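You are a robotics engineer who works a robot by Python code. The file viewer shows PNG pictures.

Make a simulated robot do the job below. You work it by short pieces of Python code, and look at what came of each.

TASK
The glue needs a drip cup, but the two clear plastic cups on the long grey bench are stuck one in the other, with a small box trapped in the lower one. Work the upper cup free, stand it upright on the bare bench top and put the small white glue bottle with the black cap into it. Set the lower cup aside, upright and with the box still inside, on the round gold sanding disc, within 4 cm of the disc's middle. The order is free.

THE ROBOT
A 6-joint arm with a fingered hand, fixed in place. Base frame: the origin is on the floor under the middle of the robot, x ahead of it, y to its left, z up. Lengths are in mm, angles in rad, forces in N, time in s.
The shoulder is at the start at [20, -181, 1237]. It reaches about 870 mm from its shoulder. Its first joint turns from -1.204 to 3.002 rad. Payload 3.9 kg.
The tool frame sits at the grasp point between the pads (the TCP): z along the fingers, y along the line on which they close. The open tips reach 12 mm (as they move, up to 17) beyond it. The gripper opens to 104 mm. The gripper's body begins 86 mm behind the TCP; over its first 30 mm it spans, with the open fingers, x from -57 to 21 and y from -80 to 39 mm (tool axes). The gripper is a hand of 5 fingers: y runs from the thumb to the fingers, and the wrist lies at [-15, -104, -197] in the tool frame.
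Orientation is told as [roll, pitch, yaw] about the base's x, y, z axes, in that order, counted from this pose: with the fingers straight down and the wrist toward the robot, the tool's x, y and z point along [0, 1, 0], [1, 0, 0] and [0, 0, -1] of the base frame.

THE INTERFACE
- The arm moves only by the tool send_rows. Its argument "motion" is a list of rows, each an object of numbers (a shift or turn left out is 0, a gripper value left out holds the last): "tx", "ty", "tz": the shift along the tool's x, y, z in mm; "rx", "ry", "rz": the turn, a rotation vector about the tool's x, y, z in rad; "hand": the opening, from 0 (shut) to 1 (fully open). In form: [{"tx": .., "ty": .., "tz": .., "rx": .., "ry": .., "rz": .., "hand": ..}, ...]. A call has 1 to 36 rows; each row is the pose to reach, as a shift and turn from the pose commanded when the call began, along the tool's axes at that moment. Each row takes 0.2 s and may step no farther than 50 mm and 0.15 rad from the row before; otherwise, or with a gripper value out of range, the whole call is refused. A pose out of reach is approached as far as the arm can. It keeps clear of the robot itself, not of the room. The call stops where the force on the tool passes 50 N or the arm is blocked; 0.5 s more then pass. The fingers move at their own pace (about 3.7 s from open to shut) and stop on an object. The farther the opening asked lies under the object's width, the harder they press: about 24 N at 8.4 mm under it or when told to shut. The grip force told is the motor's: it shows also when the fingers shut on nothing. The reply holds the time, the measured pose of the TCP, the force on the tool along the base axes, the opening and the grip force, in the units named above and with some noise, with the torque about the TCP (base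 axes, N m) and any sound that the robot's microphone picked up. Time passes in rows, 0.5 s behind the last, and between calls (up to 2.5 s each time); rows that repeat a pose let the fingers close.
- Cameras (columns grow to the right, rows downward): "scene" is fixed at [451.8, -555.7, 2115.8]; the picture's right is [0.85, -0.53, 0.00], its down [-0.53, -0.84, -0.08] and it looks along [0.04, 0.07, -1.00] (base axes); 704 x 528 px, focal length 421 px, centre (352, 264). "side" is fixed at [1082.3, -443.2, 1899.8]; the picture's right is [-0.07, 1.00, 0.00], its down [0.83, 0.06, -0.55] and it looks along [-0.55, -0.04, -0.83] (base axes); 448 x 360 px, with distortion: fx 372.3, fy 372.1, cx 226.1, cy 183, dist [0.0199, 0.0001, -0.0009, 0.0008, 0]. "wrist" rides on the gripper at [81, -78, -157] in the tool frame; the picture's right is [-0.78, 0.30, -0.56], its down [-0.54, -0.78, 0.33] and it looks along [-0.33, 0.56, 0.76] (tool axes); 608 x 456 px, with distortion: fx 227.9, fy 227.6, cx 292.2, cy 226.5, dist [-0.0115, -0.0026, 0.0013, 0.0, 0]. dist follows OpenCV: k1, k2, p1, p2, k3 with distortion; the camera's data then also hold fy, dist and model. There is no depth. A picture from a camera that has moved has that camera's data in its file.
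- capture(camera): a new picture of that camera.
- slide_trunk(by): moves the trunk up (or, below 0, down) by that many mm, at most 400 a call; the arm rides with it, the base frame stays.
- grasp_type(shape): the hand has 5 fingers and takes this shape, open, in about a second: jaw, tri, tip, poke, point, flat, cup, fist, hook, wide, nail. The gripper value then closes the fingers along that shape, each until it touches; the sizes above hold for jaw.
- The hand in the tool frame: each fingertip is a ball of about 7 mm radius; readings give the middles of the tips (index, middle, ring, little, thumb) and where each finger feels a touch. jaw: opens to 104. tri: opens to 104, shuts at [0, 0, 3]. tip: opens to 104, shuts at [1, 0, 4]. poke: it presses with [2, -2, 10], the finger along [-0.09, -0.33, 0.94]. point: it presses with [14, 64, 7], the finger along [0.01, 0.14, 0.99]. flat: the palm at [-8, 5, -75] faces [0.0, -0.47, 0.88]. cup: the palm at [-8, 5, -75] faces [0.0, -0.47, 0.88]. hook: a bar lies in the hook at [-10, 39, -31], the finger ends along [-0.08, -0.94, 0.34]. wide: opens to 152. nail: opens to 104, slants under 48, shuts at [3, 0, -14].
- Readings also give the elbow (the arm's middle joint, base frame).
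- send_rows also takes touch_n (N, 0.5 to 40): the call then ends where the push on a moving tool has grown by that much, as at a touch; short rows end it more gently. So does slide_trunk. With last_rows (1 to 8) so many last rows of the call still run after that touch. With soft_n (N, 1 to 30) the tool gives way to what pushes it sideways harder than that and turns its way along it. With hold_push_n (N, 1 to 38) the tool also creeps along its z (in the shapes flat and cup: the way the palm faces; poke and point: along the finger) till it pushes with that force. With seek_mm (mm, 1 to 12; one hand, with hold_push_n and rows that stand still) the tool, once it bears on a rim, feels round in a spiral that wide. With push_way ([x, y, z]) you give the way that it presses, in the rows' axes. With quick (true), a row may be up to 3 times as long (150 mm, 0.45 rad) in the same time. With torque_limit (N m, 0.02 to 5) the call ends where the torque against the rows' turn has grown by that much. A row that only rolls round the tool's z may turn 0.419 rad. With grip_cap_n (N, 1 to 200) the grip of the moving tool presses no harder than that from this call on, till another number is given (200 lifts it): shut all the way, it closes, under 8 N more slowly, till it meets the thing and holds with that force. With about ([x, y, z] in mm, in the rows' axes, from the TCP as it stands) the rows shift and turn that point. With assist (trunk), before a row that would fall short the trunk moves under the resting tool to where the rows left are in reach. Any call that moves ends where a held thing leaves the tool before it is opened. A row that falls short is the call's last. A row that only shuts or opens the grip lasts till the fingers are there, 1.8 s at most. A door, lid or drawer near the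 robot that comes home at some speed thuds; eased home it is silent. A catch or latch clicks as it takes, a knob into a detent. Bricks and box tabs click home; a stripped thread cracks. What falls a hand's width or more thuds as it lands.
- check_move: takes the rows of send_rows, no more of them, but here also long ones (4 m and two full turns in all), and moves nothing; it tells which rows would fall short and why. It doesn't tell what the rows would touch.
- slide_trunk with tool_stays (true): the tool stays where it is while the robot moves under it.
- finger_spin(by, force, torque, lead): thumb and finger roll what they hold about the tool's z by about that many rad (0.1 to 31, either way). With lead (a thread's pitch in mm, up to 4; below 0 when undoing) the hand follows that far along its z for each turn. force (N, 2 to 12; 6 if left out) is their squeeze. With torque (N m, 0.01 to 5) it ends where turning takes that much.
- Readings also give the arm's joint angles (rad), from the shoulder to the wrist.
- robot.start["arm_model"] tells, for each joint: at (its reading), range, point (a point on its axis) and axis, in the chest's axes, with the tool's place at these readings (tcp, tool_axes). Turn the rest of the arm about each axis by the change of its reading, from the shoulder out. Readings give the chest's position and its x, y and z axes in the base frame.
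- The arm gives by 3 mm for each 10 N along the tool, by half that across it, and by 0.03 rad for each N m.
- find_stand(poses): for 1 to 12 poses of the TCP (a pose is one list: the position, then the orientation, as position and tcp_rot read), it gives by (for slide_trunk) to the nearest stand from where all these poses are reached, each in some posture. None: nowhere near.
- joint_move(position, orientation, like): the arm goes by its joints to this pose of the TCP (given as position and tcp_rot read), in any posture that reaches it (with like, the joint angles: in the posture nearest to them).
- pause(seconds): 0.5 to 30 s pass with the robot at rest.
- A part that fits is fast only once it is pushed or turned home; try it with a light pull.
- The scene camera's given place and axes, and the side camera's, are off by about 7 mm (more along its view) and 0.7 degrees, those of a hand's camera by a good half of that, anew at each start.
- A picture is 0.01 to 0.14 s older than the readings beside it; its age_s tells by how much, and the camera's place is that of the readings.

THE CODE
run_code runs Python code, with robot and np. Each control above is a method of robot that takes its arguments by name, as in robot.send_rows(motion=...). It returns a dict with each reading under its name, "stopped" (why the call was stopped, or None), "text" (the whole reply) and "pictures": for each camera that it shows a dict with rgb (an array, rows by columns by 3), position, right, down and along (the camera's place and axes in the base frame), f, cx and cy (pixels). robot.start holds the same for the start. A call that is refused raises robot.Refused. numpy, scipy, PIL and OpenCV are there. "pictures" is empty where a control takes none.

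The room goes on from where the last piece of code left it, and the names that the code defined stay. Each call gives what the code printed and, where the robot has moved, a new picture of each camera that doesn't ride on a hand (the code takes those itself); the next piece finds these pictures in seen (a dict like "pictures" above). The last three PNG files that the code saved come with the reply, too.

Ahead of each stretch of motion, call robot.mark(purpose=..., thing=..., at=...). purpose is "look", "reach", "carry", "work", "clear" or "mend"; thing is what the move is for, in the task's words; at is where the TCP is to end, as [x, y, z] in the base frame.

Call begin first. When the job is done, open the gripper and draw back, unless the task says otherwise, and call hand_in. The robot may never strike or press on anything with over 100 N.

Request:
begin()

```text
The code runs in /workdir/runs/start0.
clock: 0.0
position: [254.7, -360.4, 1326.5]
tcp_rot: [0.0, -0.001, 0.0]
wrist_force: [-0.4, 0.1, -0.1]
ft_torque: [0.04, 0.0, 0.04]
grip_width: 104.0
grip_force: 0.1
shape: jaw
fingertips: [[5.8, 57.9, 3.2], [-10.9, 59.1, 4.0], [-27.9, 59.4, 0.2], [-42.9, 57.7, -18.5], [-0.1, -59.4, 1.6]]
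joint angles: [1.009, 2.014, 0.0, 2.29, 2.114, -1.545, 0.637]
elbow: [-80.2, -480.7, 1340.4]
trunk travel left (down, up): [-341.0, 116.0]
chest position: [-20.4, -4.5, 1237.9]
chest axes: [[0.9993, 0.0003, -0.0361], [-0.0002, 1.0, 0.0037], [0.0361, -0.0037, 0.9993]]
at 0 s; pictures: scene, side
```

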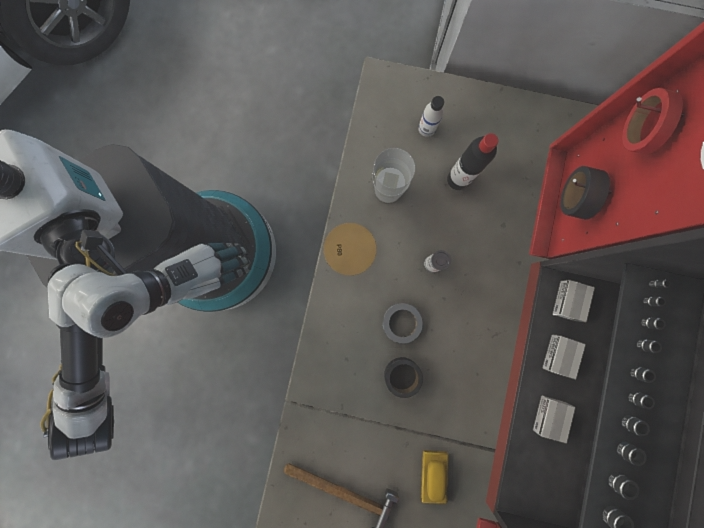

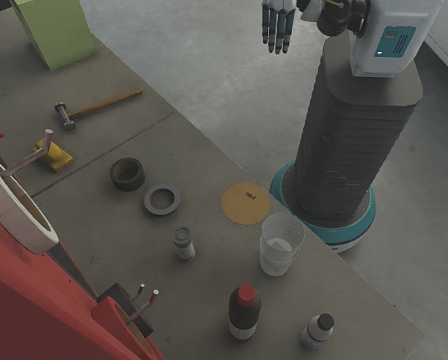

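```python
import numpy as np, cv2
from PIL import Image
s=robot.start
print({k:v for k,v in s.items() if k not in('pictures',)})
for k,p in s['pictures'].items():
    print(k,{a:b for a,b in p.items() if a!='rgb'})
def crop(p,x0,y0,x1,y1,sc,name):
    im=Image.fromarray(np.asarray(p['rgb']).astype(np.uint8)).crop((x0,y0,x1,y1)).resize(((x1-x0)*sc,(y1-y0)*sc),Image.BICUBIC)
    im.save(name)
crop(s['pictures']['scene'],310,80,510,290,5,'a.png')
crop(s['pictures']['side'],160,170,360,360,5,'b.png')
w=robot.capture(camera='wrist')
print(w['text']);pw=w['pictures']['wrist']
print({a:b for a,b in pw.items() if a!='rgb'})
crop(pw,0,0,608,456,2,'c.png')
```

```text
{'stopped': None, 'text': 'clock: 0.0\nposition: [254.7, -360.4, 1326.5]\ntcp_rot: [0.0, -0.001, 0.0]\nwrist_force: [-0.4, 0.1, -0.1]\nft_torque: [0.04, 0.0, 0.04]\ngrip_width: 104.0\ngrip_force: 0.1\nshape: jaw\nfingertips: [[5.8, 57.9, 3.2], [-10.9, 59.1, 4.0], [-27.9, 59.4, 0.2], [-42.9, 57.7, -18.5], [-0.1, -59.4, 1.6]]\njoint angles: [1.009, 2.014, 0.0, 2.29, 2.114, -1.545, 0.637]\nelbow: [-80.2, -480.7, 1340.4]\ntrunk travel left (down, up): [-341.0, 116.0]\nchest position: [-20.4, -4.5, 1237.9]\nchest axes: [[0.9993, 0.0003, -0.0361], [-0.0002, 1.0, 0.0037], [0.0361, -0.0037, 0.9993]]', 'clock': 0.0, 'position': [254.7, -360.4, 1326.5], 'tcp_rot': [0.0, -0.001, 0.0], 'wrist_force': [-0.4, 0.1, -0.1], 'ft_torque': [0.04, 0.0, 0.04], 'grip_width': 104.0, 'grip_force': 0.1, 'shape': 'jaw', 'fingertips': [[5.8, 57.9, 3.2], [-10.9, 59.1, 4.0], [-27.9, 59.4, 0.2], [-42.9, 57.7, -18.5], [-0.1, -59.4, 1.6]], 'joint angles': [1.009, 2.014, 0.0, 2.29, 2.114, -1.545, 0.637], 'elbow': [-80.2, -480.7, 1340.4], 'trunk travel left (down, up)': [-341.0, 116.0], 'chest position': [-20.4, -4.5, 1237.9], 'chest axes': [[0.9993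, 0.0003, -0.0361], [-0.0002, 1.0, 0.0037], [0.0361, -0.0037, 0.9993]], 'arm_model': {'at': [1.00863, 2.01411, 0.0, 2.29005, 2.1129, -1.54549, 0.63617], 'range': [[-1.15192, 2.96706], [-0.40143, 2.56563], [0.0, 0.0], [0.03491, 2.51327], [-2.86234, 2.86234], [-2.00713, 2.00713], [-3.00197, 3.00197]], 'point': [[40.8, -107.1, 1.5], [40.8, -176.8, 1.7], [4.8, -266.3, 24.8], [-63.3, -475.3, 103.8], [1.1, -437.7, 172.6], [161.6, -364.2, 295.6], [196.3, -364.4, 252.8]], 'axis': [[-0.0001, -1.0, 0.0037], [-0.5336, -0.003, -0.8457], [0.0, 0.0, 0.0], [-0.7639, 0.4308, 0.4804], [0.6405, 0.5969, 0.4832], [0.4614, -0.8021, 0.3791], [0.63, -0.0047, -0.7766]], 'slides': [False, False, False, False, False, False, False], 'tcp': [273.0, -350.3, 102.1], 'tool_axes': [[0.0, 1.0, -0.0061], [0.9994, 0.0002, 0.0357], [0.0357, -0.0061, -0.9993]]}}
scene {'position': array([ 451.8, -555.7, 2115.8]), 'right': array([ 0.8461, -0.5331,  0.    ]), 'down': array([-0.5313, -0.8433, -0.0807]), 'along': array([ 0.043 ,  0.0683, -0.9967]), 'f': 421.2, 'cx': 352.0, 'cy': 264.0, 'age_s': 0.111}
wrist {'position': array([ 176.9, -278.5, 1482.5]), 'right': array([ 0.2947, -0.7772,  0.556 ]), 'down': array([-0.7759, -0.5342, -0.3355]), 'along': array([ 0.5578, -0.3325, -0.7604]), 'f': 227.9, 'cx': 292.2, 'cy': 226.5, 'fy': 227.6, 'dist': array([-0.0115, -0.0026,  0.0013,  0.    ,  0.    ]), 'model': 'radial', 'age_s': 0.051}
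side {'position': array([1082.3, -443.2, 1899.8]), 'right': array([-0.0719,  0.9974,  0.    ]), 'down': array([ 0.8321,  0.06  , -0.5514]), 'along': array([-0.5499, -0.0396, -0.8343]), 'f': 372.3, 'cx': 226.1, 'cy': 183.0, 'fy': 372.1, 'dist': array([ 0.0199,  0.0001, -0.0009,  0.0008,  0.    ]), 'model': 'radial', 'age_s': 0.063}
taken
{'position': array([ 176.9, -278.5, 1482.5]), 'right': array([ 0.2947, -0.7772,  0.556 ]), 'down': array([-0.7759, -0.5342, -0.3355]), 'along': array([ 0.5578, -0.3325, -0.7604]), 'f': 227.9, 'cx': 292.2, 'cy': 226.5, 'fy': 227.6, 'dist': array([-0.0115, -0.0026,  0.0013,  0.    ,  0.    ]), 'model': 'radial', 'age_s': 0.051}
at 0 s; pictures: a.png, b.png, c.png
```

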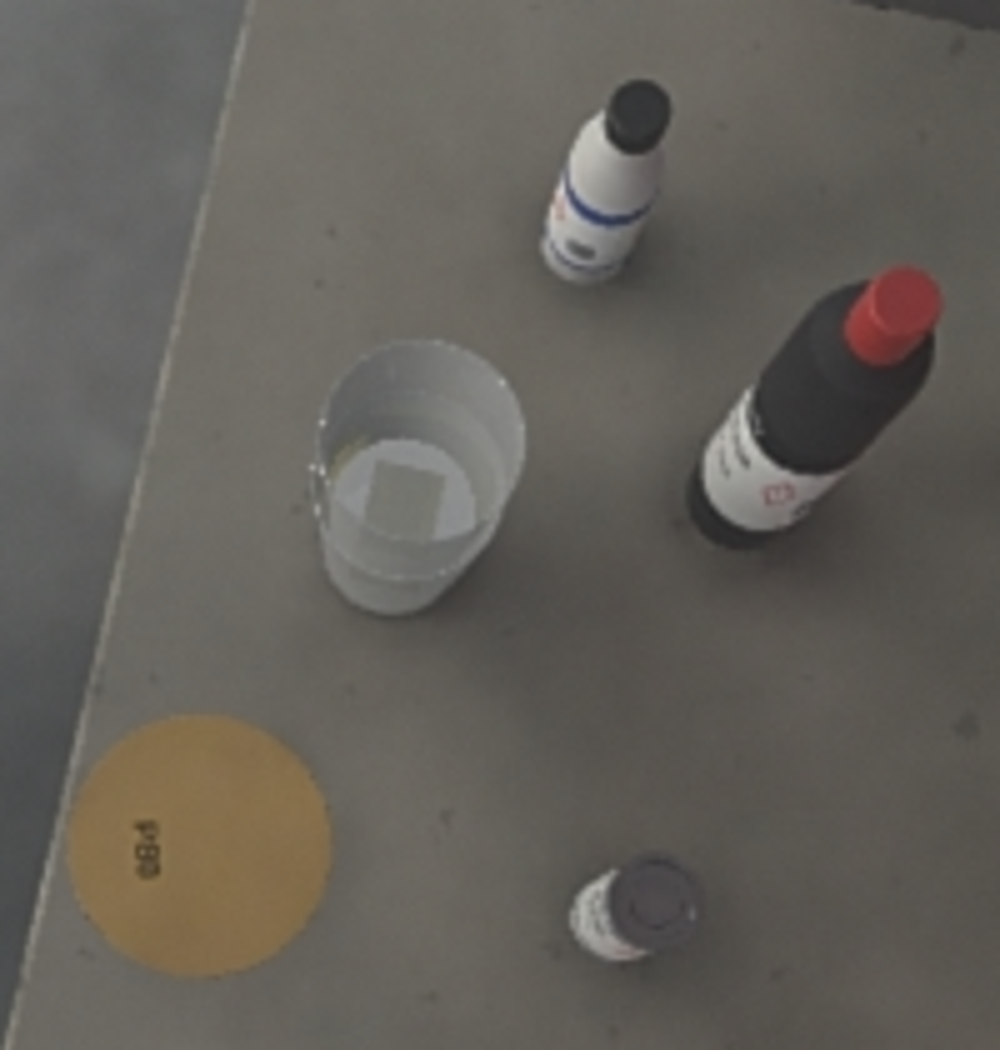

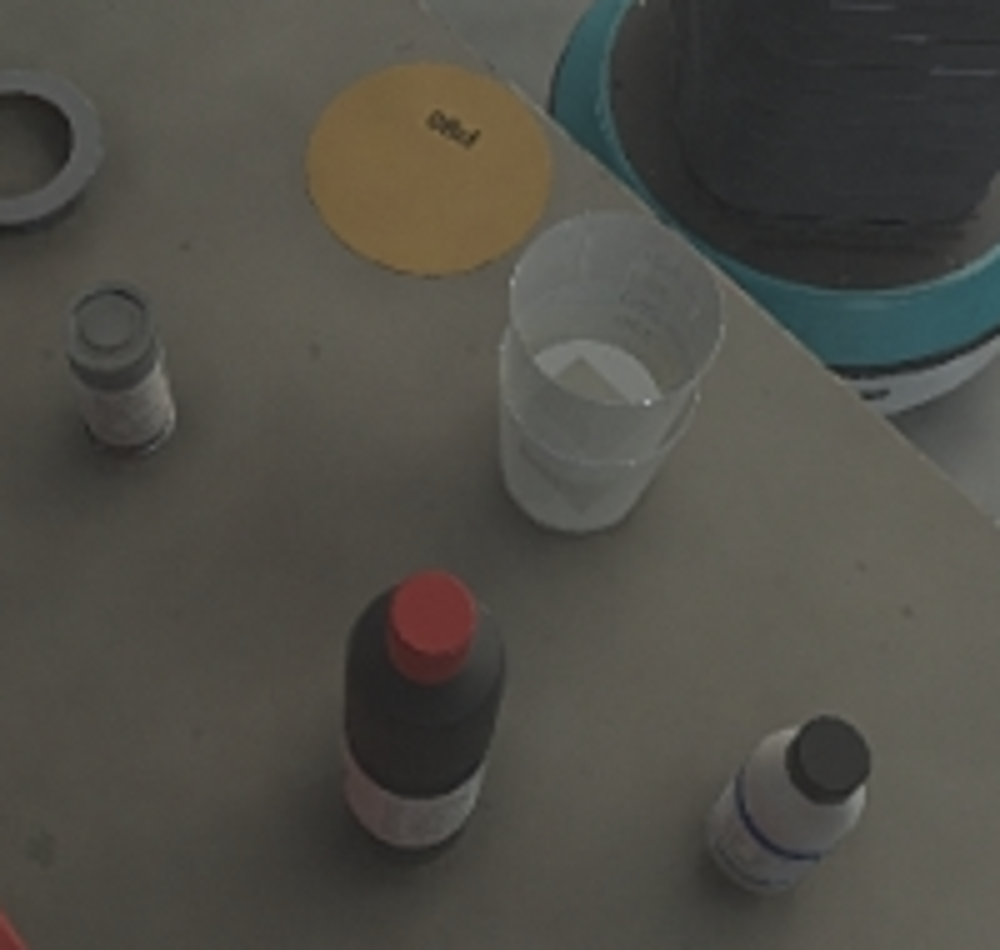

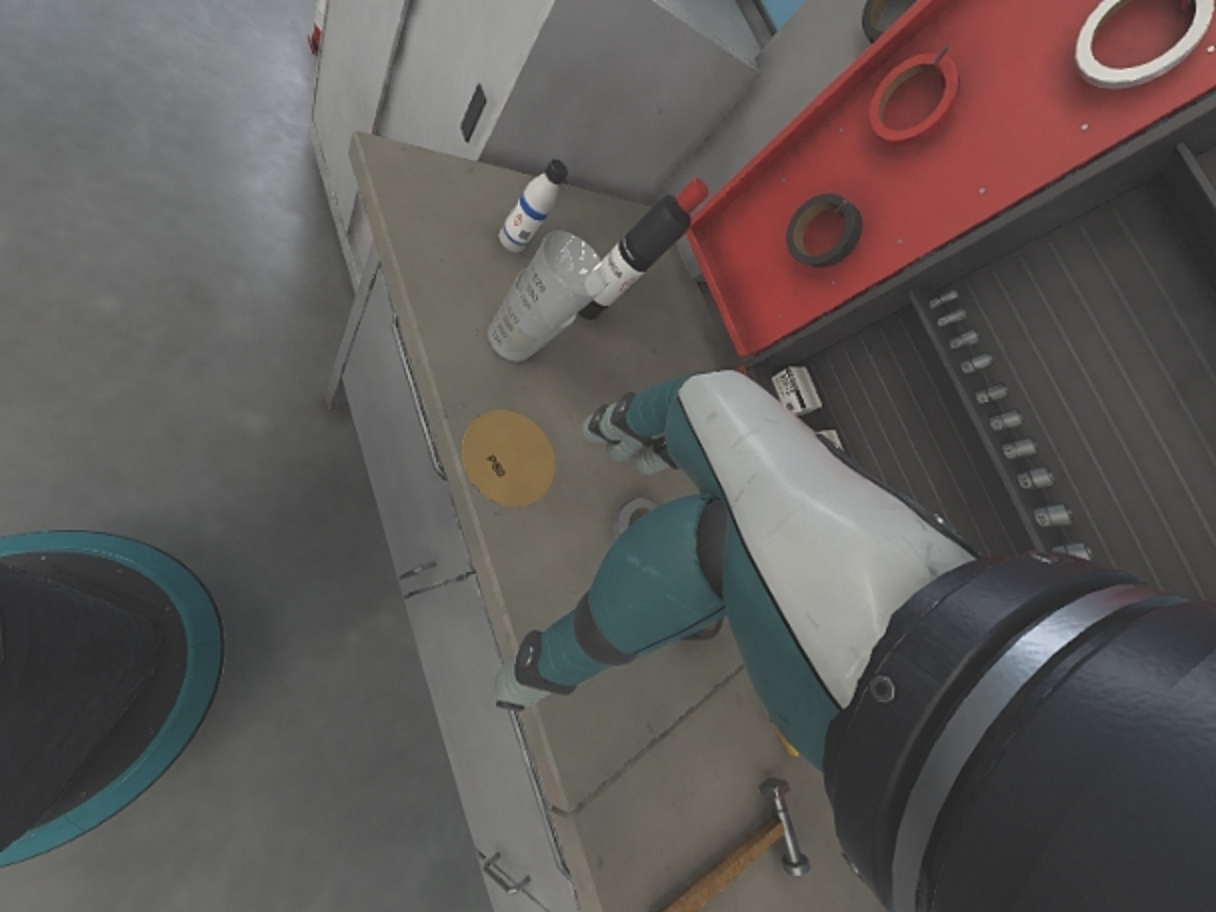

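```python
def avg(cam,n=8):
    ps=[robot.capture(camera=cam)['pictures'][cam] for i in range(n)]
    p=dict(ps[-1]); p['rgb']=np.mean([q['rgb'].astype(float) for q in ps],0)
    for k in('position','right','down','along'): p[k]=np.mean([q[k] for q in ps],0)
    return p
P0={c:avg(c) for c in('scene','side','wrist')}
def K(p): return np.array([[p['f'],0,p['cx']],[0,p.get('fy',p['f']),p['cy']],[0,0,1.]])
def Rm(p): return np.array([p['right'],p['down'],p['along']],float)
def ray(p,uv):
    n=cv2.undistortPoints(np.array([[uv]],float),K(p),np.array(p.get('dist',np.zeros(5)),float))[0,0]
    d=Rm(p).T@np.array([n[0],n[1],1]); return np.array(p['position'],float),d/np.linalg.norm(d)
def proj(p,X):
    X=np.atleast_2d(np.array(X,float)); c=(X-p['position'])@Rm(p).T
    return cv2.projectPoints(c,np.zeros(3),np.zeros(3),K(p),np.array(p.get('dist',np.zeros(5)),float))[0][:,0]
def tri(obs):
    A=np.zeros((3,3));b=np.zeros(3);rs=[ray(p,uv) for p,uv in obs]
    for o,d in rs:
        M=np.eye(3)-np.outer(d,d);A+=M;b+=M@o
    X=np.linalg.solve(A,b)
    return X.round(1),[round(np.linalg.norm(np.cross(X-o,d)),1) for o,d in rs]
def onz(p,uv,z):
    o,d=ray(p,uv);return o+d*(z-o[2])/d[2]
def cropg(p,x0,y0,x1,y1,sc,name,pts=None,st=True):
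    a=np.asarray(p['rgb'],float)[y0:y1,x0:x1]
    if st:
        lo,hi=np.percentile(a,0.5),np.percentile(a,99.8);a=(a-lo)/(hi-lo)*255
    im=cv2.resize(a,None,fx=sc,fy=sc,interpolation=cv2.INTER_CUBIC).clip(0,255).astype(np.uint8)
    if pts is not None:
        for u,v in proj(p,pts):
            if abs(u)<5000 and abs(v)<5000: cv2.circle(im,(int((u+.5-x0)*sc),int((v+.5-y0)*sc)),1,(255,0,0),-1)
    if name: Image.fromarray(im).save(name)
    return im
cropg(P0['scene'],360,85,460,215,8,'a.png')
cropg(P0['side'],240,200,350,355,7,'b.png')
cropg(P0['wrist'],230,70,330,190,9,'c.png')
print(tri([(P0['scene'],(310+200/5-.5,80+845/5-.5)),(P0['side'],(160+429/5-.5,170+168/5-.5)),(P0['wrist'],(508/2-.5,457/2-.5))]))
print(tri([(P0['scene'],(310+640/5-.5,80+110/5-.5)),(P0['side'],(160+833/5-.5,170+755/5-.5)),(P0['wrist'],(558/2-.5,167/2-.5))]))
print(tri([(P0['scene'],(310+906/5-.5,80+302/5-.5)),(P0['side'],(160+433/5-.5,170+612/5-.5)),(P0['wrist'],(699/2-.5,186/2-.5))]))
```

```text
(array([ 512.6, -424. ,  916.9]), [np.float64(11.7), np.float64(8.0), np.float64(10.9)])
(array([ 885.5, -248.1, 1090.4]), [np.float64(12.4), np.float64(8.0), np.float64(8.6)])
(array([ 879.9, -420.6, 1218.7]), [np.float64(12.8), np.float64(9.6), np.float64(10.0)])
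at 0 s; pictures: a.png, b.png, c.png
```

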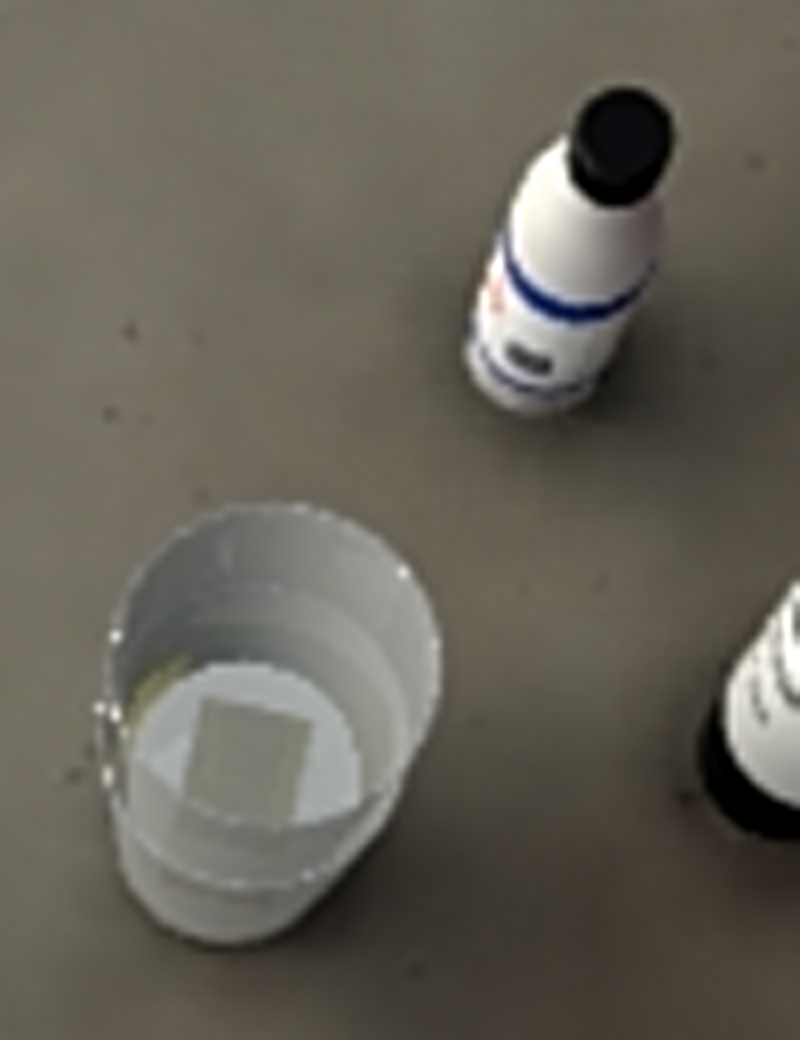

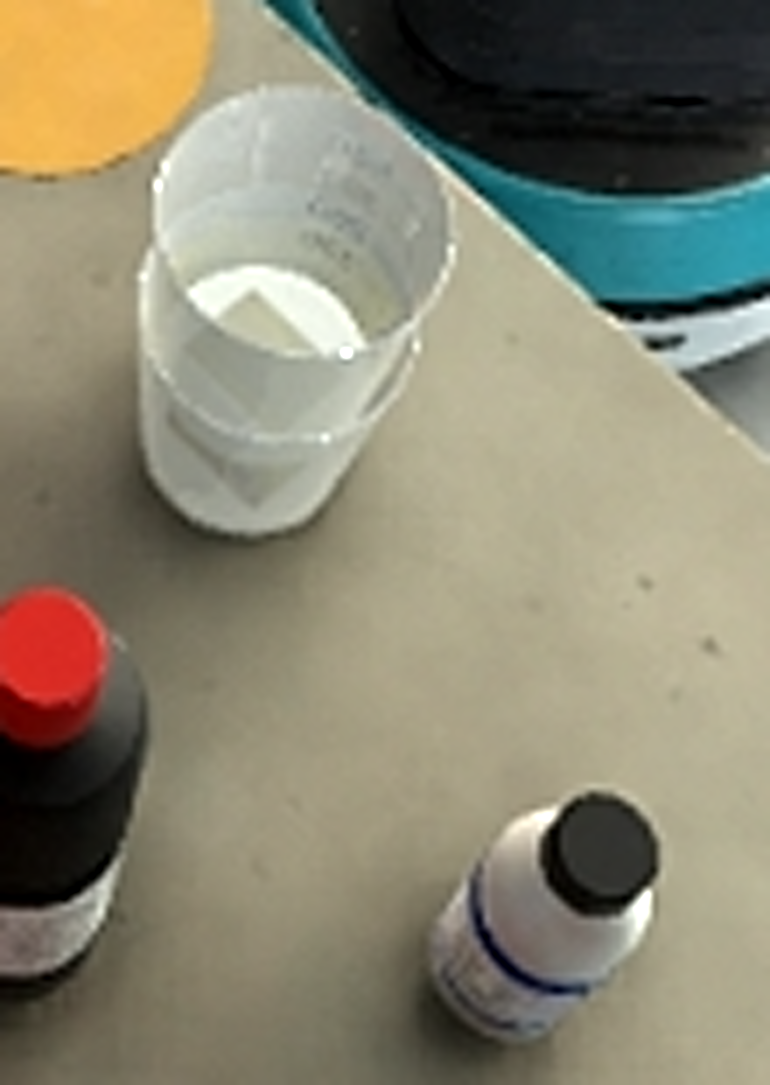

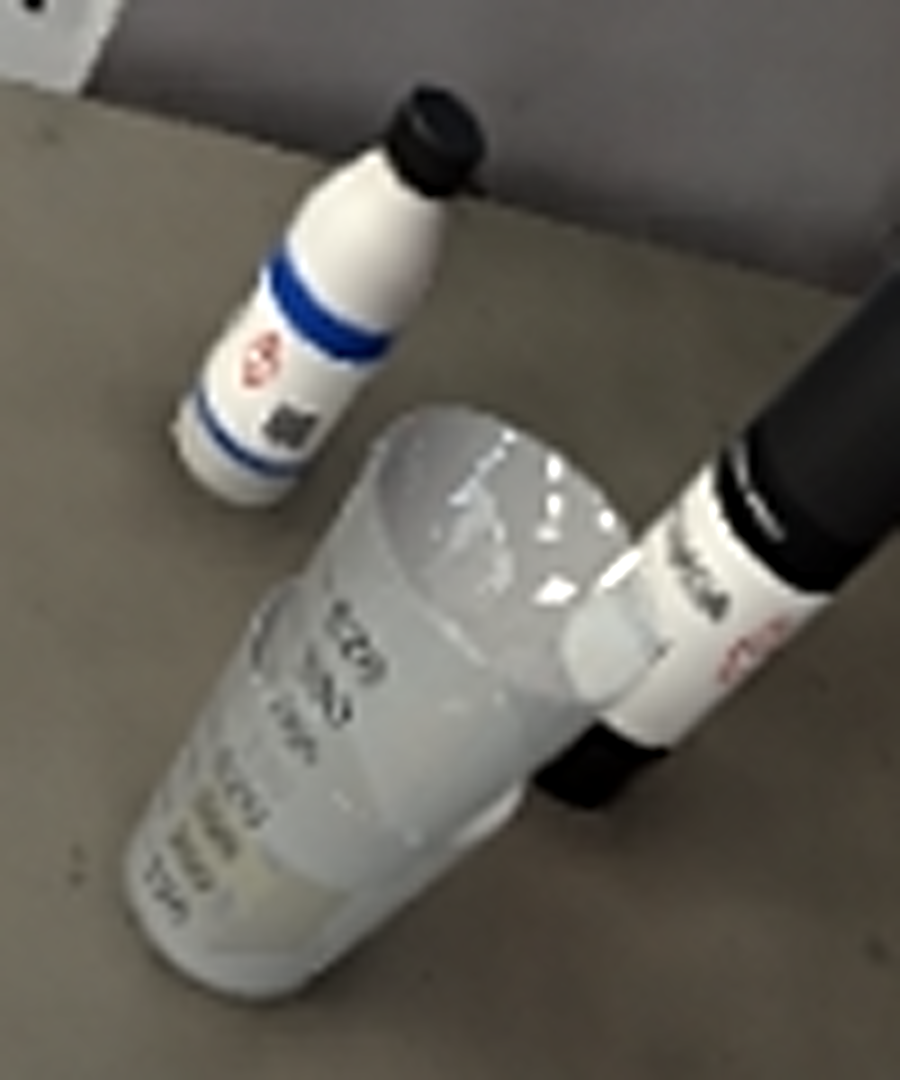

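```python
cropg(P0['scene'],180,40,560,528,3,'a.png',st=True)
cropg(P0['side'],0,0,448,360,3,'b.png')
cropg(P0['wrist'],160,40,460,456,4,'c.png')
```

```text
at 0 s; pictures: a.png, b.png, c.png
```

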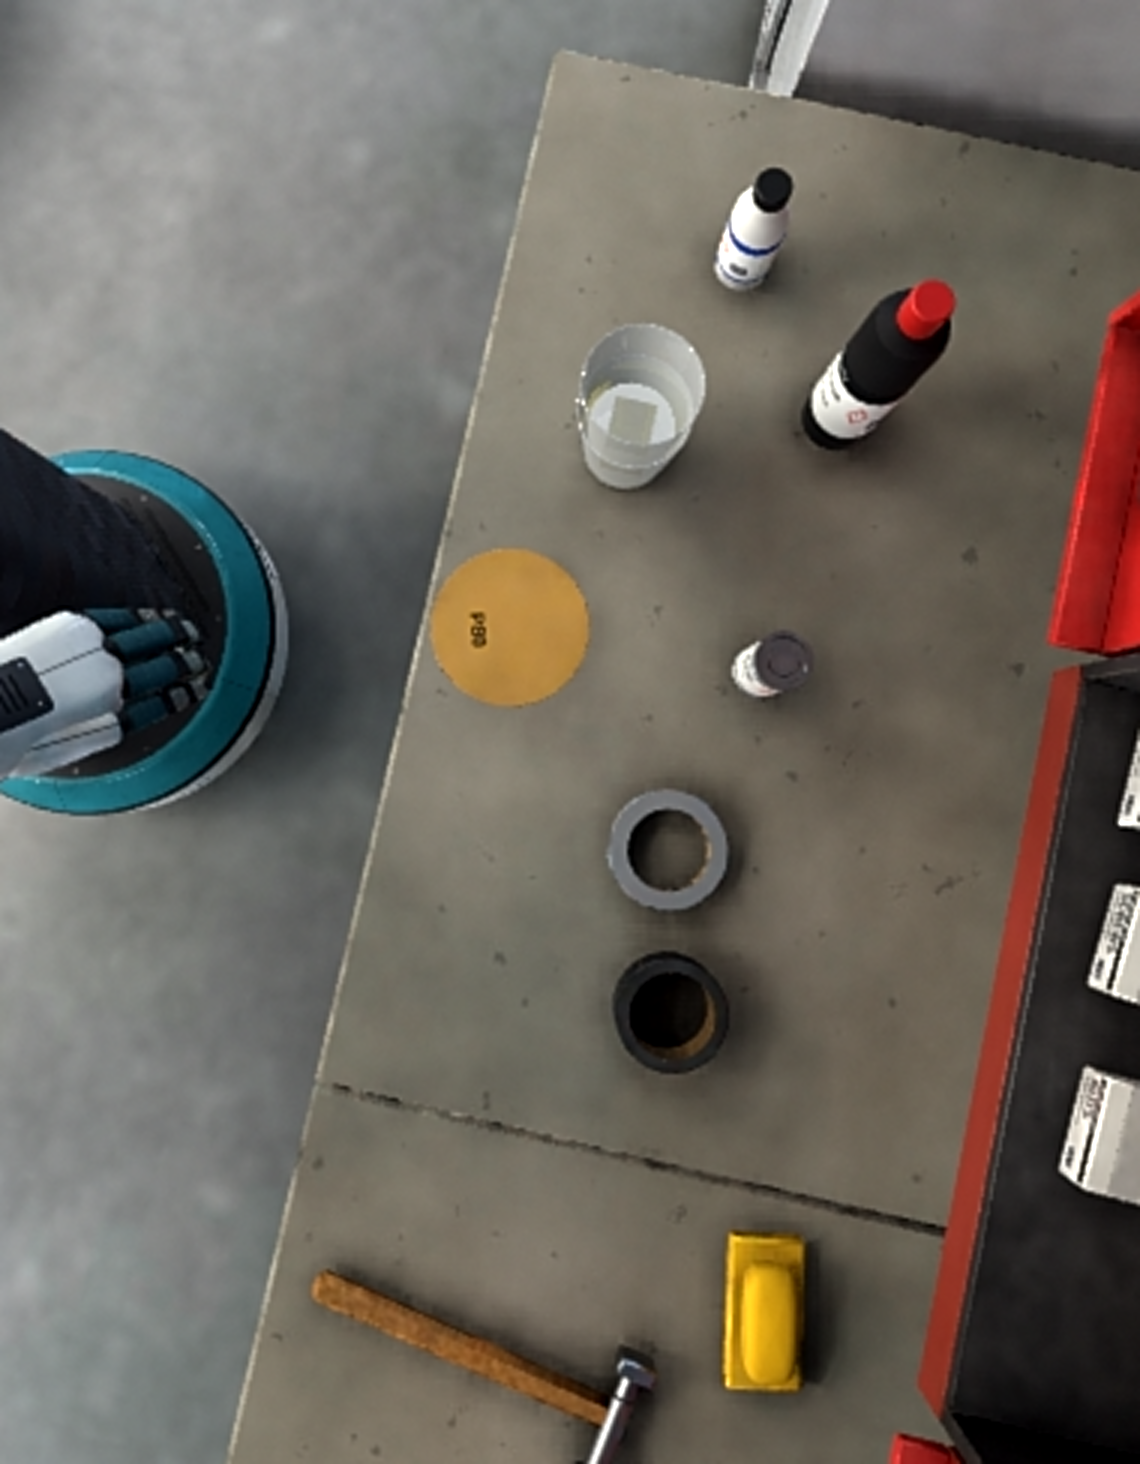

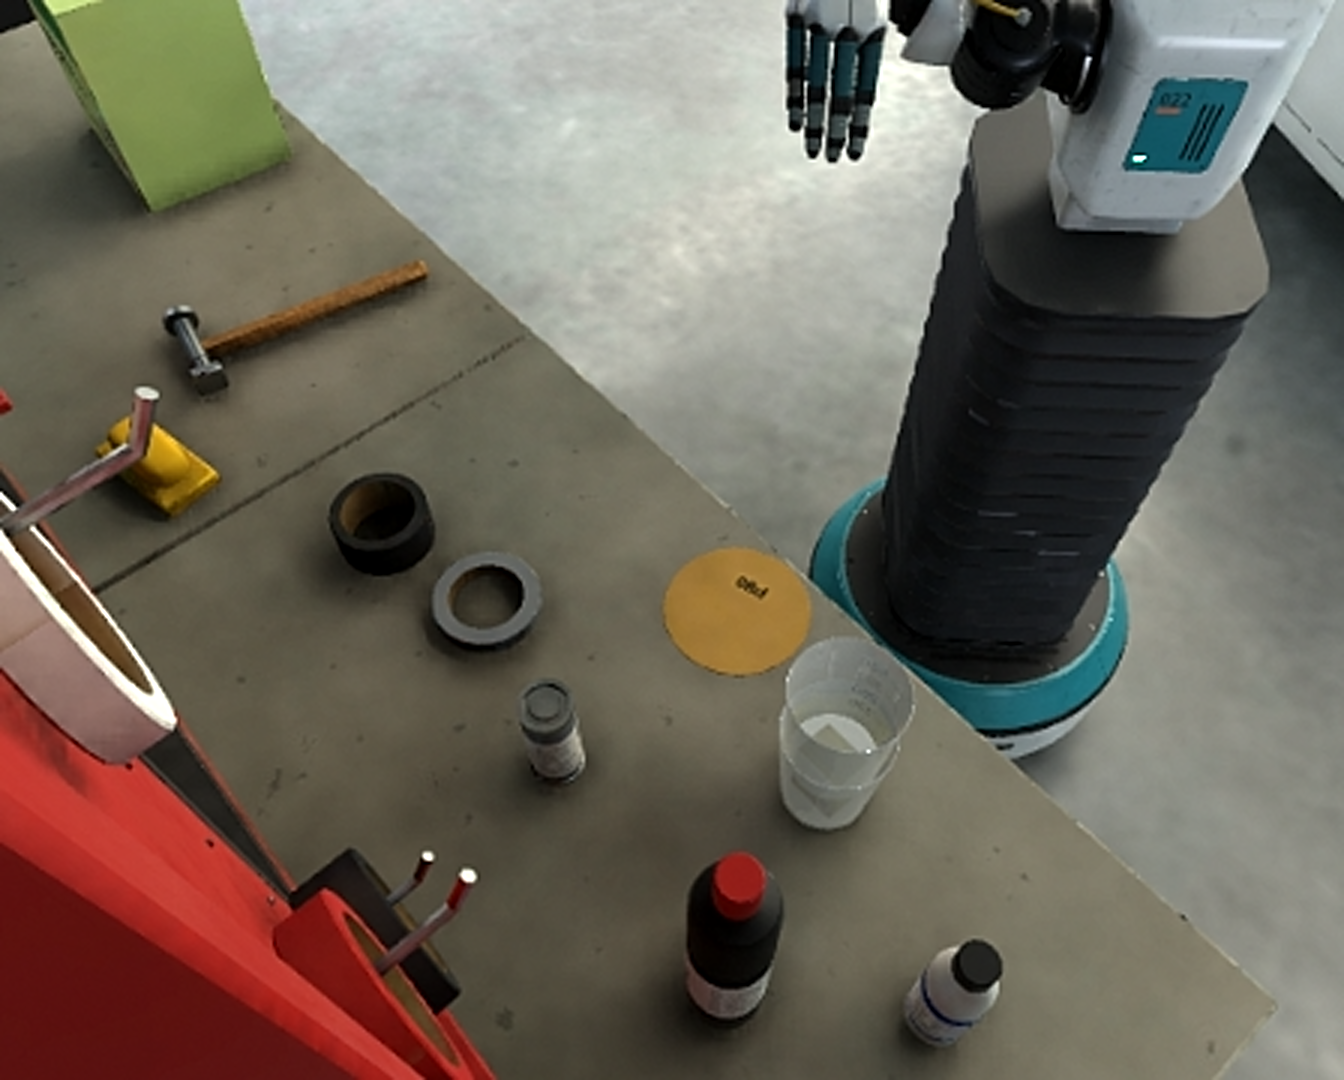

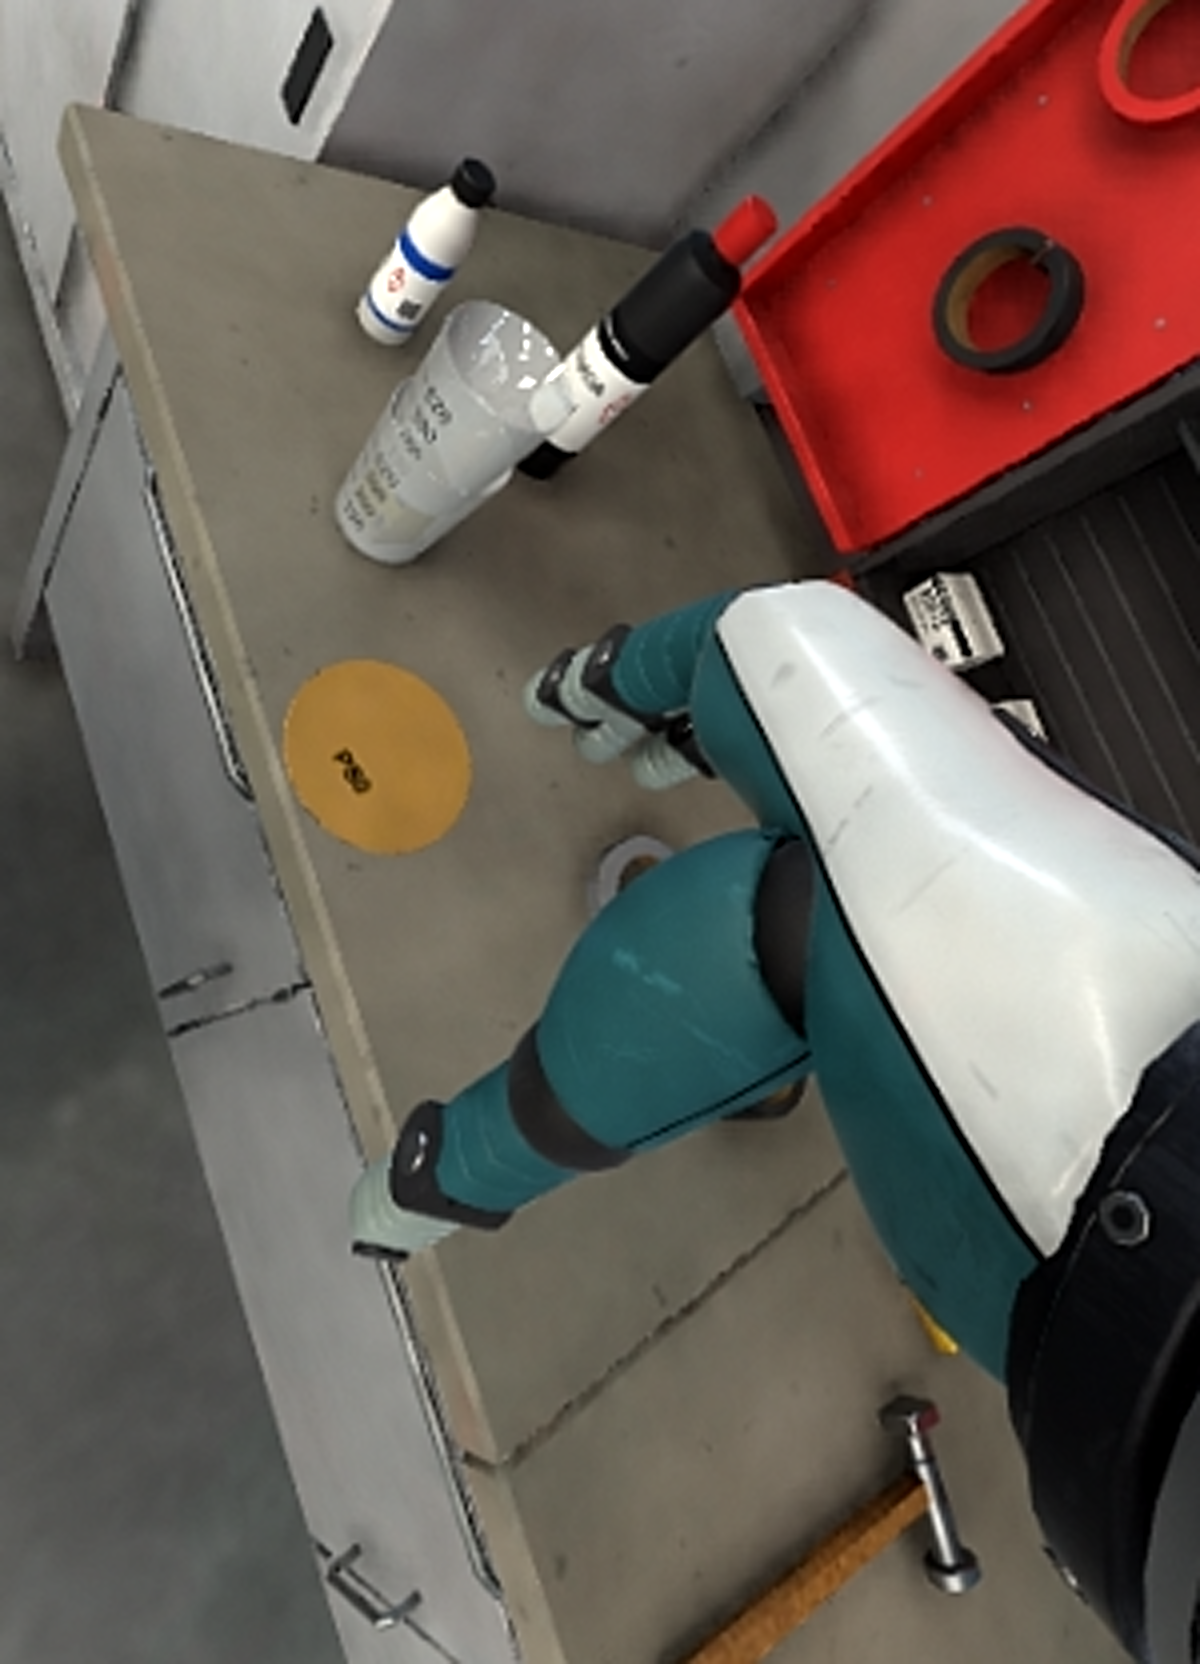

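```python
from scipy.optimize import least_squares
from scipy.spatial.transform import Rotation as Rot
R0=np.array([[0,1,0],[1,0,0],[0,0,-1.]]).T
def Rtool(rpy): return Rot.from_euler('xyz',rpy).as_matrix()@R0
def rpy_of(R): return Rot.from_matrix(R@R0.T).as_euler('xyz')
def px(c,uv):
    x0,y0,sc={'scene':(180,40,3),'side':(0,0,3),'wrist':(160,40,4)}[c]
    return (x0+uv[0]/sc-.5,y0+uv[1]/sc-.5)
F={ 'p80':((478,629),(751,587),(352,771),1),'corner':((560,51),(1277,1005),(75,104),1),
'A':((589,290),(1024,877),(233,328),1),'B':((582,320),(997,850),None,1),'C':((969,554),(505,1020),None,1),
'D':((657,609),(669,720),(504,658),1),'E':((500,958),(513,463),None,1),'F':((525,1002),(473,460),None,1),
'G':((487,1100),(437,404),(659,1295),1),'H':((743,115),(1211,1047),(300,180),1),'I':((892,1002),(241,679),None,1),
'J':((792,776),(460,727),None,1),'K':((441,908),(576,454),None,1),'glue':((774,185),(979,962),(476,175),0),
'red':((933,300),(740,877),(760,213),0),'grey':((785,659),(546,701),None,0),'tape':((668,849),(486,598),None,0)}
cams=['scene','side','wrist']
names=list(F)
X0=np.array([tri([(P0[c],px(c,F[n][i])) for i,c in enumerate(cams) if F[n][i]])[0] for n in names])
tips=np.array(s['position'])+np.array(s['fingertips'])@Rtool(s['tcp_rot']).T
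tipobs={'side':{0:(856,152),1:(834,154),2:(813,150),3:(796,124)},'wrist':{0:(545,703),1:(597,738),2:(655,765),4:(380,1225)}}
def adj(p,d):
    q=dict(p);R=Rm(p);q['position']=p['position']+R.T@d[:3];R2=Rot.from_rotvec(d[3:]).as_matrix()@R
    q['right'],q['down'],q['along']=R2;return q
def res(x,pr=False):
    r=[];zb=x[18];X=x[19:].reshape(-1,3)
    for i,c in enumerate(cams):
        d=x[6*i:6*i+6];q=adj(P0[c],d);k=.55 if c=='wrist' else 1
        r+=list(d[:3]/np.array([4,4,7])/k)+list(d[3:]/0.008/k)
        for j,n in enumerate(names):
            if F[n][i]:
                e=proj(q,X[j])[0]-px(c,F[n][i]);r+=list(e/0.4)
                if pr:print(c,n,e.round(2))
        for j,uv in tipobs.get(c,{}).items():
            e=proj(q,tips[j])[0]-px(c,uv);r+=list(e/(1 if c=='side' else 2))
            if pr:print(c,'tip',j,e.round(2))
    for j,n in enumerate(names):
        if F[n][3]: r.append((X[j,2]-zb)/0.5)
    return np.array(r)
sol=least_squares(res,np.r_[np.zeros(18),915,X0.ravel()],x_scale=np.r_[[5,5,5,.01,.01,.01]*3,5,5*np.ones(X0.size)],loss='soft_l1')
res(sol.x,True);x=sol.x
print(x[:18].reshape(3,6).round(4),x[18]);print(dict(zip(names,x[19:].reshape(-1,3).round(1).tolist())))
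D={c:x[6*i:6*i+6] for i,c in enumerate(cams)}
A0={c:adj(P0[c],D[c]) for c in cams}
cov=np.linalg.inv(sol.jac.T@sol.jac);print(np.sqrt(np.diag(cov))[18:25])
```

```text
scene p80 [0.01 0.3 ]
scene corner [ 0.36 -0.  ]
scene A [-0.06 -9.71]
scene B [-0.03 -9.34]
scene C [0.17 0.25]
scene D [ 0.39 -0.04]
scene E [0.04 0.14]
scene F [ 0.02 -0.01]
scene G [-0.45 -0.05]
scene H [-4.    0.03]
scene I [-0.02 -0.07]
scene J [-0.04 -0.11]
scene K [ 0.33 -0.04]
scene glue [-0.1   0.37]
scene red [-0.08  0.22]
scene grey [-0.13 -0.13]
scene tape [0.13 0.13]
side p80 [0.37 0.3 ]
side corner [-0.15 -0.22]
side A [ 0.02 -0.23]
side B [-0.46 -0.15]
side C [0.28 0.02]
side D [0.09 0.1 ]
side E [0.17 0.08]
side F [ 0.01 -0.03]
side G [0.03 0.22]
side H [-31.68  28.38]
side I [-0.08 -0.05]
side J [-0.12 -0.04]
side K [ 0.15 -0.74]
side glue [0.47 0.11]
side red [0.13 0.11]
side grey [-0.19  0.01]
side tape [ 0.21 -0.01]
side tip 0 [-0.78 -0.36]
side tip 1 [-0.45 -0.7 ]
side tip 2 [-0.37 -0.93]
side tip 3 [-0.28  0.22]
wrist p80 [0.01 0.09]
wrist corner [-0.11 -0.67]
wrist A [0.51 0.19]
wrist D [-0.59  3.56]
wrist G [ 0.76 -0.04]
wrist H [-2.16 -0.01]
wrist glue [0.42 0.04]
wrist red [ 0.17 -0.07]
wrist tip 0 [-0.72  0.09]
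wrist tip 1 [-1.22 -0.2 ]
wrist tip 2 [-1.03  0.45]
wrist tip 4 [ 0.65 -2.41]
[[-1.47880e+00  2.27280e+00  1.79082e+01 -5.70000e-03  1.01000e-02
  -3.10000e-03]
 [ 9.58100e-01  8.74090e+00  3.46130e+00 -6.70000e-03 -2.10000e-03
  -4.50000e-03]
 [ 6.34010e+00 -1.05200e-01 -3.28600e+00 -4.00000e-04 -6.80000e-03
   2.50000e-03]] 930.2756781059442
{'p80': [484.9, -409.6, 930.4], 'corner': [853.5, 25.1, 930.1], 'A': [763.0, -166.3, 930.2], 'B': [740.9, -188.5, 930.2], 'C': [909.1, -595.4, 930.3], 'D': [636.9, -482.8, 930.4], 'E': [341.6, -675.0, 930.3], 'F': [339.9, -719.9, 930.3], 'G': [263.5, -774.1, 930.2], 'H': [956.2, -118.0, 930.5], 'I': [620.6, -896.8, 930.3], 'J': [656.6, -678.3, 930.3], 'K': [320.9, -608.2, 930.2], 'glue': [880.8, -249.8, 1095.6], 'red': [874.3, -420.2, 1223.5], 'grey': [683.3, -581.5, 1052.1], 'tape': [523.3, -672.7, 944.9]}
[4.43055081 2.50941813 2.09284615 4.43000065 4.91477569 4.82133294
 4.46063251]
at 0 s; pictures: none, as the robot has not moved
```

```python
F['A']=((589,260),(1024,877),(233,328),1);F['B']=((582,290),(997,850),None,1);F['H']=((743,115),None,(300,180),1)
F['L']=((626,78),(1211,1047),None,1);F['D']=((657,609),(669,720),None,1)
names=list(F)
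X0=np.array([tri([(P0[c],px(c,F[n][i])) for i,c in enumerate(cams) if F[n][i]])[0] for n in names])
sol=least_squares(res,np.r_[np.zeros(18),915,X0.ravel()],x_scale=np.r_[[5,5,5,.01,.01,.01]*3,5,5*np.ones(X0.size)],loss='soft_l1')
x=sol.x;print(np.abs(res(x)).max())
print(x[:18].reshape(3,6).round(4),x[18]);PT=dict(zip(names,x[19:].reshape(-1,3).round(1).tolist()));print(PT)
D={c:x[6*i:6*i+6] for i,c in enumerate(cams)}
A0={c:adj(P0[c],D[c]) for c in cams};ZB=x[18]
def cp(pts,x0,y0,sc): return [(x0+u/sc-.5,y0+v/sc-.5) for u,v in pts]
def fitcirc(obs,x0,zfix=None):
    def f(x):
        z=x[2] if zfix is None else zfix
        return [np.linalg.norm(onz(p,uv,z)[:2]-x[:2])-x[3] for p,l in obs for uv in l]+[0 if zfix is None else x[2]-zfix]
    r=least_squares(f,x0);return r.x.round(1),np.std(r.fun).round(2)
up=[(A0['scene'],cp([(280,506),(403,571),(440,660),(380,790),(280,826),(170,790),(116,636),(170,548)],360,85,8)),
(A0['side'],cp([(300,88),(158,185),(200,312),(345,353),(451,250),(410,137),(290,357),(215,108)],240,200,7)),
(A0['wrist'],cp([(430,405),(378,470),(405,565),(470,648),(510,428),(600,503),(650,660)],230,70,9))]
lo=[(A0['scene'],cp([(100,710),(108,778),(170,858),(260,884),(310,877),(250,586),(340,615)],360,85,8)),
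(A0['side'],cp([(143,275),(160,370),(230,428),(325,437),(415,345),(385,405)],240,200,7)),
(A0['wrist'],cp([(285,585),(250,635),(275,715),(340,800),(410,838),(480,835),(522,800)],230,70,9))]
bo=[(A0['scene'],cp([(122,870),(160,920),(230,943),(300,920)],360,85,8)),
(A0['side'],cp([(148,470),(185,515),(250,535),(310,515)],240,200,7)),
(A0['wrist'],cp([(126,880),(150,940),(200,982),(260,998),(300,988)],230,70,9))]
print(fitcirc(up,[700,-340,1100,50]),fitcirc(lo,[700,-340,1050,50]),fitcirc(bo,[700,-340,930,40]),fitcirc(bo,[700,-340,930,40],ZB))
for c in cams:
    a=P0[c]['rgb'];m=((a[...,0]>a[...,2]*1.5)&(a[...,1]>a[...,2]*1.25)&(a[...,0]>90)).astype(np.uint8)
    n,l=cv2.connectedComponents(m);u,v=proj(A0[c],[520,-430,ZB])[0]
    mm=(l==l[int(v),int(u)]).astype(np.uint8);ct=max(cv2.findContours(mm,cv2.RETR_EXTERNAL,cv2.CHAIN_APPROX_NONE)[0],key=len)[:,0]
    print(c,fitcirc([(A0[c],[tuple(q) for q in ct.astype(float)])],[512,-424,ZB,70],ZB))
```

```text
2.5522012508941563
[[-2.88150e+00  1.44240e+00  1.78654e+01 -4.10000e-03  7.90000e-03
  -3.20000e-03]
 [ 1.33620e+00  5.29160e+00  1.89470e+00 -3.00000e-03 -8.00000e-04
  -5.20000e-03]
 [ 5.36640e+00 -2.44100e-01 -3.04900e+00 -3.00000e-04 -1.06000e-02
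   2.80000e-03]] 929.3407189801952
{'p80': [485.7, -410.9, 929.5], 'corner': [854.6, 23.9, 929.2], 'A': [764.3, -166.6, 929.3], 'B': [742.3, -188.0, 929.4], 'C': [910.1, -597.0, 929.4], 'D': [636.7, -483.9, 929.3], 'E': [341.9, -676.5, 929.4], 'F': [340.2, -721.5, 929.3], 'G': [263.9, -775.8, 929.3], 'H': [967.0, -124.9, 929.4], 'I': [621.1, -899.0, 929.3], 'J': [657.1, -680.0, 929.3], 'K': [321.2, -609.6, 929.3], 'glue': [881.2, -250.6, 1095.9], 'red': [874.3, -420.9, 1224.4], 'grey': [683.6, -582.7, 1052.1], 'tape': [523.8, -674.2, 944.2], 'L': [891.3, -33.6, 929.4]}
(array([ 694.4, -339.4, 1120.7,   48.3]), np.float64(0.87)) (array([ 693.9, -339.1, 1048.4,   48.8]), np.float64(0.85)) (array([ 694.5, -339.4,  929.9,   39.4]), np.float64(0.27)) (array([ 694.5, -339.4,  929.3,   39.2]), np.float64(0.29))
scene (array([ 511.9, -425. ,  929.3,   71.1]), np.float64(0.77))
side (array([ 512.3, -424.8,  929.3,   71.6]), np.float64(0.93))
wrist (array([ 511.8, -425.1,  929.3,   71.5]), np.float64(0.97))
at 0 s; pictures: none, as the robot has not moved
```

```python
def Rside(psi,th,roll=0):
    psi,th=np.radians(psi),np.radians(th)
    z=np.array([np.cos(psi)*np.cos(th),np.sin(psi)*np.cos(th),-np.sin(th)]);y=np.array([np.sin(psi),-np.cos(psi),0]);xx=np.cross(y,z)
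    return np.c_[xx,y,z]@Rot.from_rotvec([0,0,np.radians(roll)]).as_matrix()
def pose(p,R): return [float(v) for v in p]+[float(v) for v in rpy_of(R)]
r=robot.find_stand(poses=[pose([881,-251,1085],Rside(25,30))]);print(r)
for th in(0,15,30,45,60,75,89):
    out=[]
    for psi in(-15,0,15,30,45,60,90):
        r=robot.find_stand(poses=[pose([881,-251,1085],Rside(psi,th))]);out.append(r.get('by'))
    print(th,out)
```

```text
{'stopped': None, 'text': 'by: None', 'by': None, 'pictures': {}}
0 [None, -300.0, -300.0, -300.0, -300.0, None, None]
15 [None, -300.0, -300.0, -300.0, -300.0, None, None]
30 [None, None, None, None, None, None, None]
45 [None, None, None, None, None, None, None]
60 [None, None, None, None, None, None, None]
75 [None, None, None, None, None, None, None]
89 [None, None, None, None, None, None, None]
at 0 s; pictures: scene, side
```

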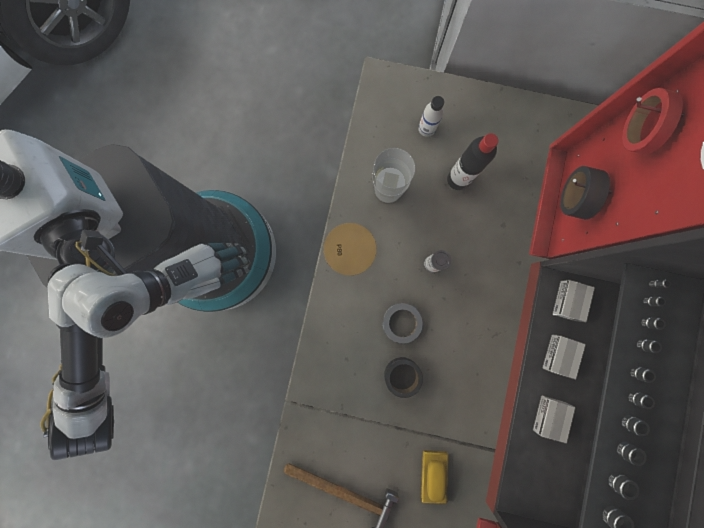

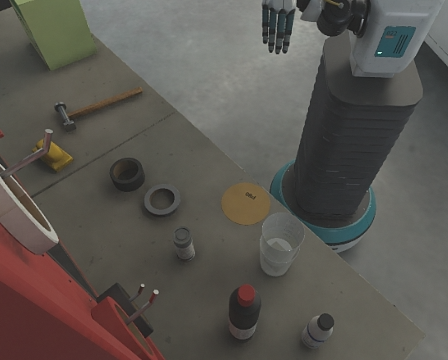

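```python
import time
t=time.time()
for z in(1060,1085,1110):
  for th in(10,15,20,25):
    print(z,th,[robot.find_stand(poses=[pose([881,-251,z],Rside(psi,th))]).get('by') for psi in(10,23,35)])
print(time.time()-t)
for xx in range(780,921,15):
    print(xx,[robot.find_stand(poses=[pose([xx,-251,1085],Rside(23,th))]).get('by') for th in(0,15,30,45)])
for nm,p in(('up',[694,-339,1105]),('lo',[694,-339,1020]),('disc',[512,-425,1020]),('near',[420,-560,1035])):
  for th in(0,15,30):
    print(nm,th,[robot.find_stand(poses=[pose(p,Rside(psi,th))]).get('by') for psi in(-30,-15,0,15,30,45,60)])
print(time.time()-t)
```

```text
1060 10 [-300.0, -300.0, -300.0]
1060 15 [-300.0, -300.0, -300.0]
1060 20 [-300.0, -300.0, -300.0]
1060 25 [-300.0, -300.0, -300.0]
1085 10 [-300.0, -300.0, -300.0]
1085 15 [-300.0, -300.0, -300.0]
1085 20 [-200.0, -200.0, -200.0]
1085 25 [None, -200.0, -200.0]
1110 10 [-300.0, -200.0, -200.0]
1110 15 [-200.0, -200.0, -200.0]
1110 20 [-200.0, -200.0, -200.0]
1110 25 [None, -200.0, None]
5.013542890548706
780 [-100.0, -100.0, -200.0, -200.0]
795 [-200.0, -200.0, -200.0, -200.0]
810 [-200.0, -200.0, -200.0, -200.0]
825 [-300.0, -200.0, -200.0, -200.0]
840 [-300.0, -200.0, -200.0, -200.0]
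855 [-300.0, -300.0, -200.0, None]
870 [-300.0, -300.0, -200.0, None]
885 [-300.0, -300.0, None, None]
900 [-300.0, -300.0, None, None]
915 [-300.0, None, None, None]
up 0 [-200.0, -100.0, 0.0, 0.0, 0.0, -100.0, -200.0]
up 15 [-200.0, 0.0, 0.0, 0.0, 0.0, 0.0, -200.0]
up 30 [-200.0, -100.0, 0.0, 0.0, 0.0, 0.0, -200.0]
lo 0 [-200.0, -100.0, -100.0, 0.0, -100.0, -100.0, -200.0]
lo 15 [-200.0, -100.0, 0.0, 0.0, 0.0, -100.0, -200.0]
lo 30 [-200.0, -100.0, 0.0, 0.0, 0.0, -100.0, -200.0]
disc 0 [0.0, 0.0, 0.0, 0.0, 0.0, 0.0, 0.0]
disc 15 [0.0, 0.0, 0.0, 0.0, 0.0, 0.0, 0.0]
disc 30 [0.0, 0.0, 0.0, 0.0, 100.0, 100.0, 0.0]
near 0 [0.0, 0.0, 100.0, 100.0, 100.0, 100.0, 0.0]
near 15 [0.0, 100.0, 100.0, None, None, 100.0, 100.0]
near 30 [0.0, 100.0, None, None, None, None, 100.0]
23.303463220596313
at 0 s; pictures: scene, side
```

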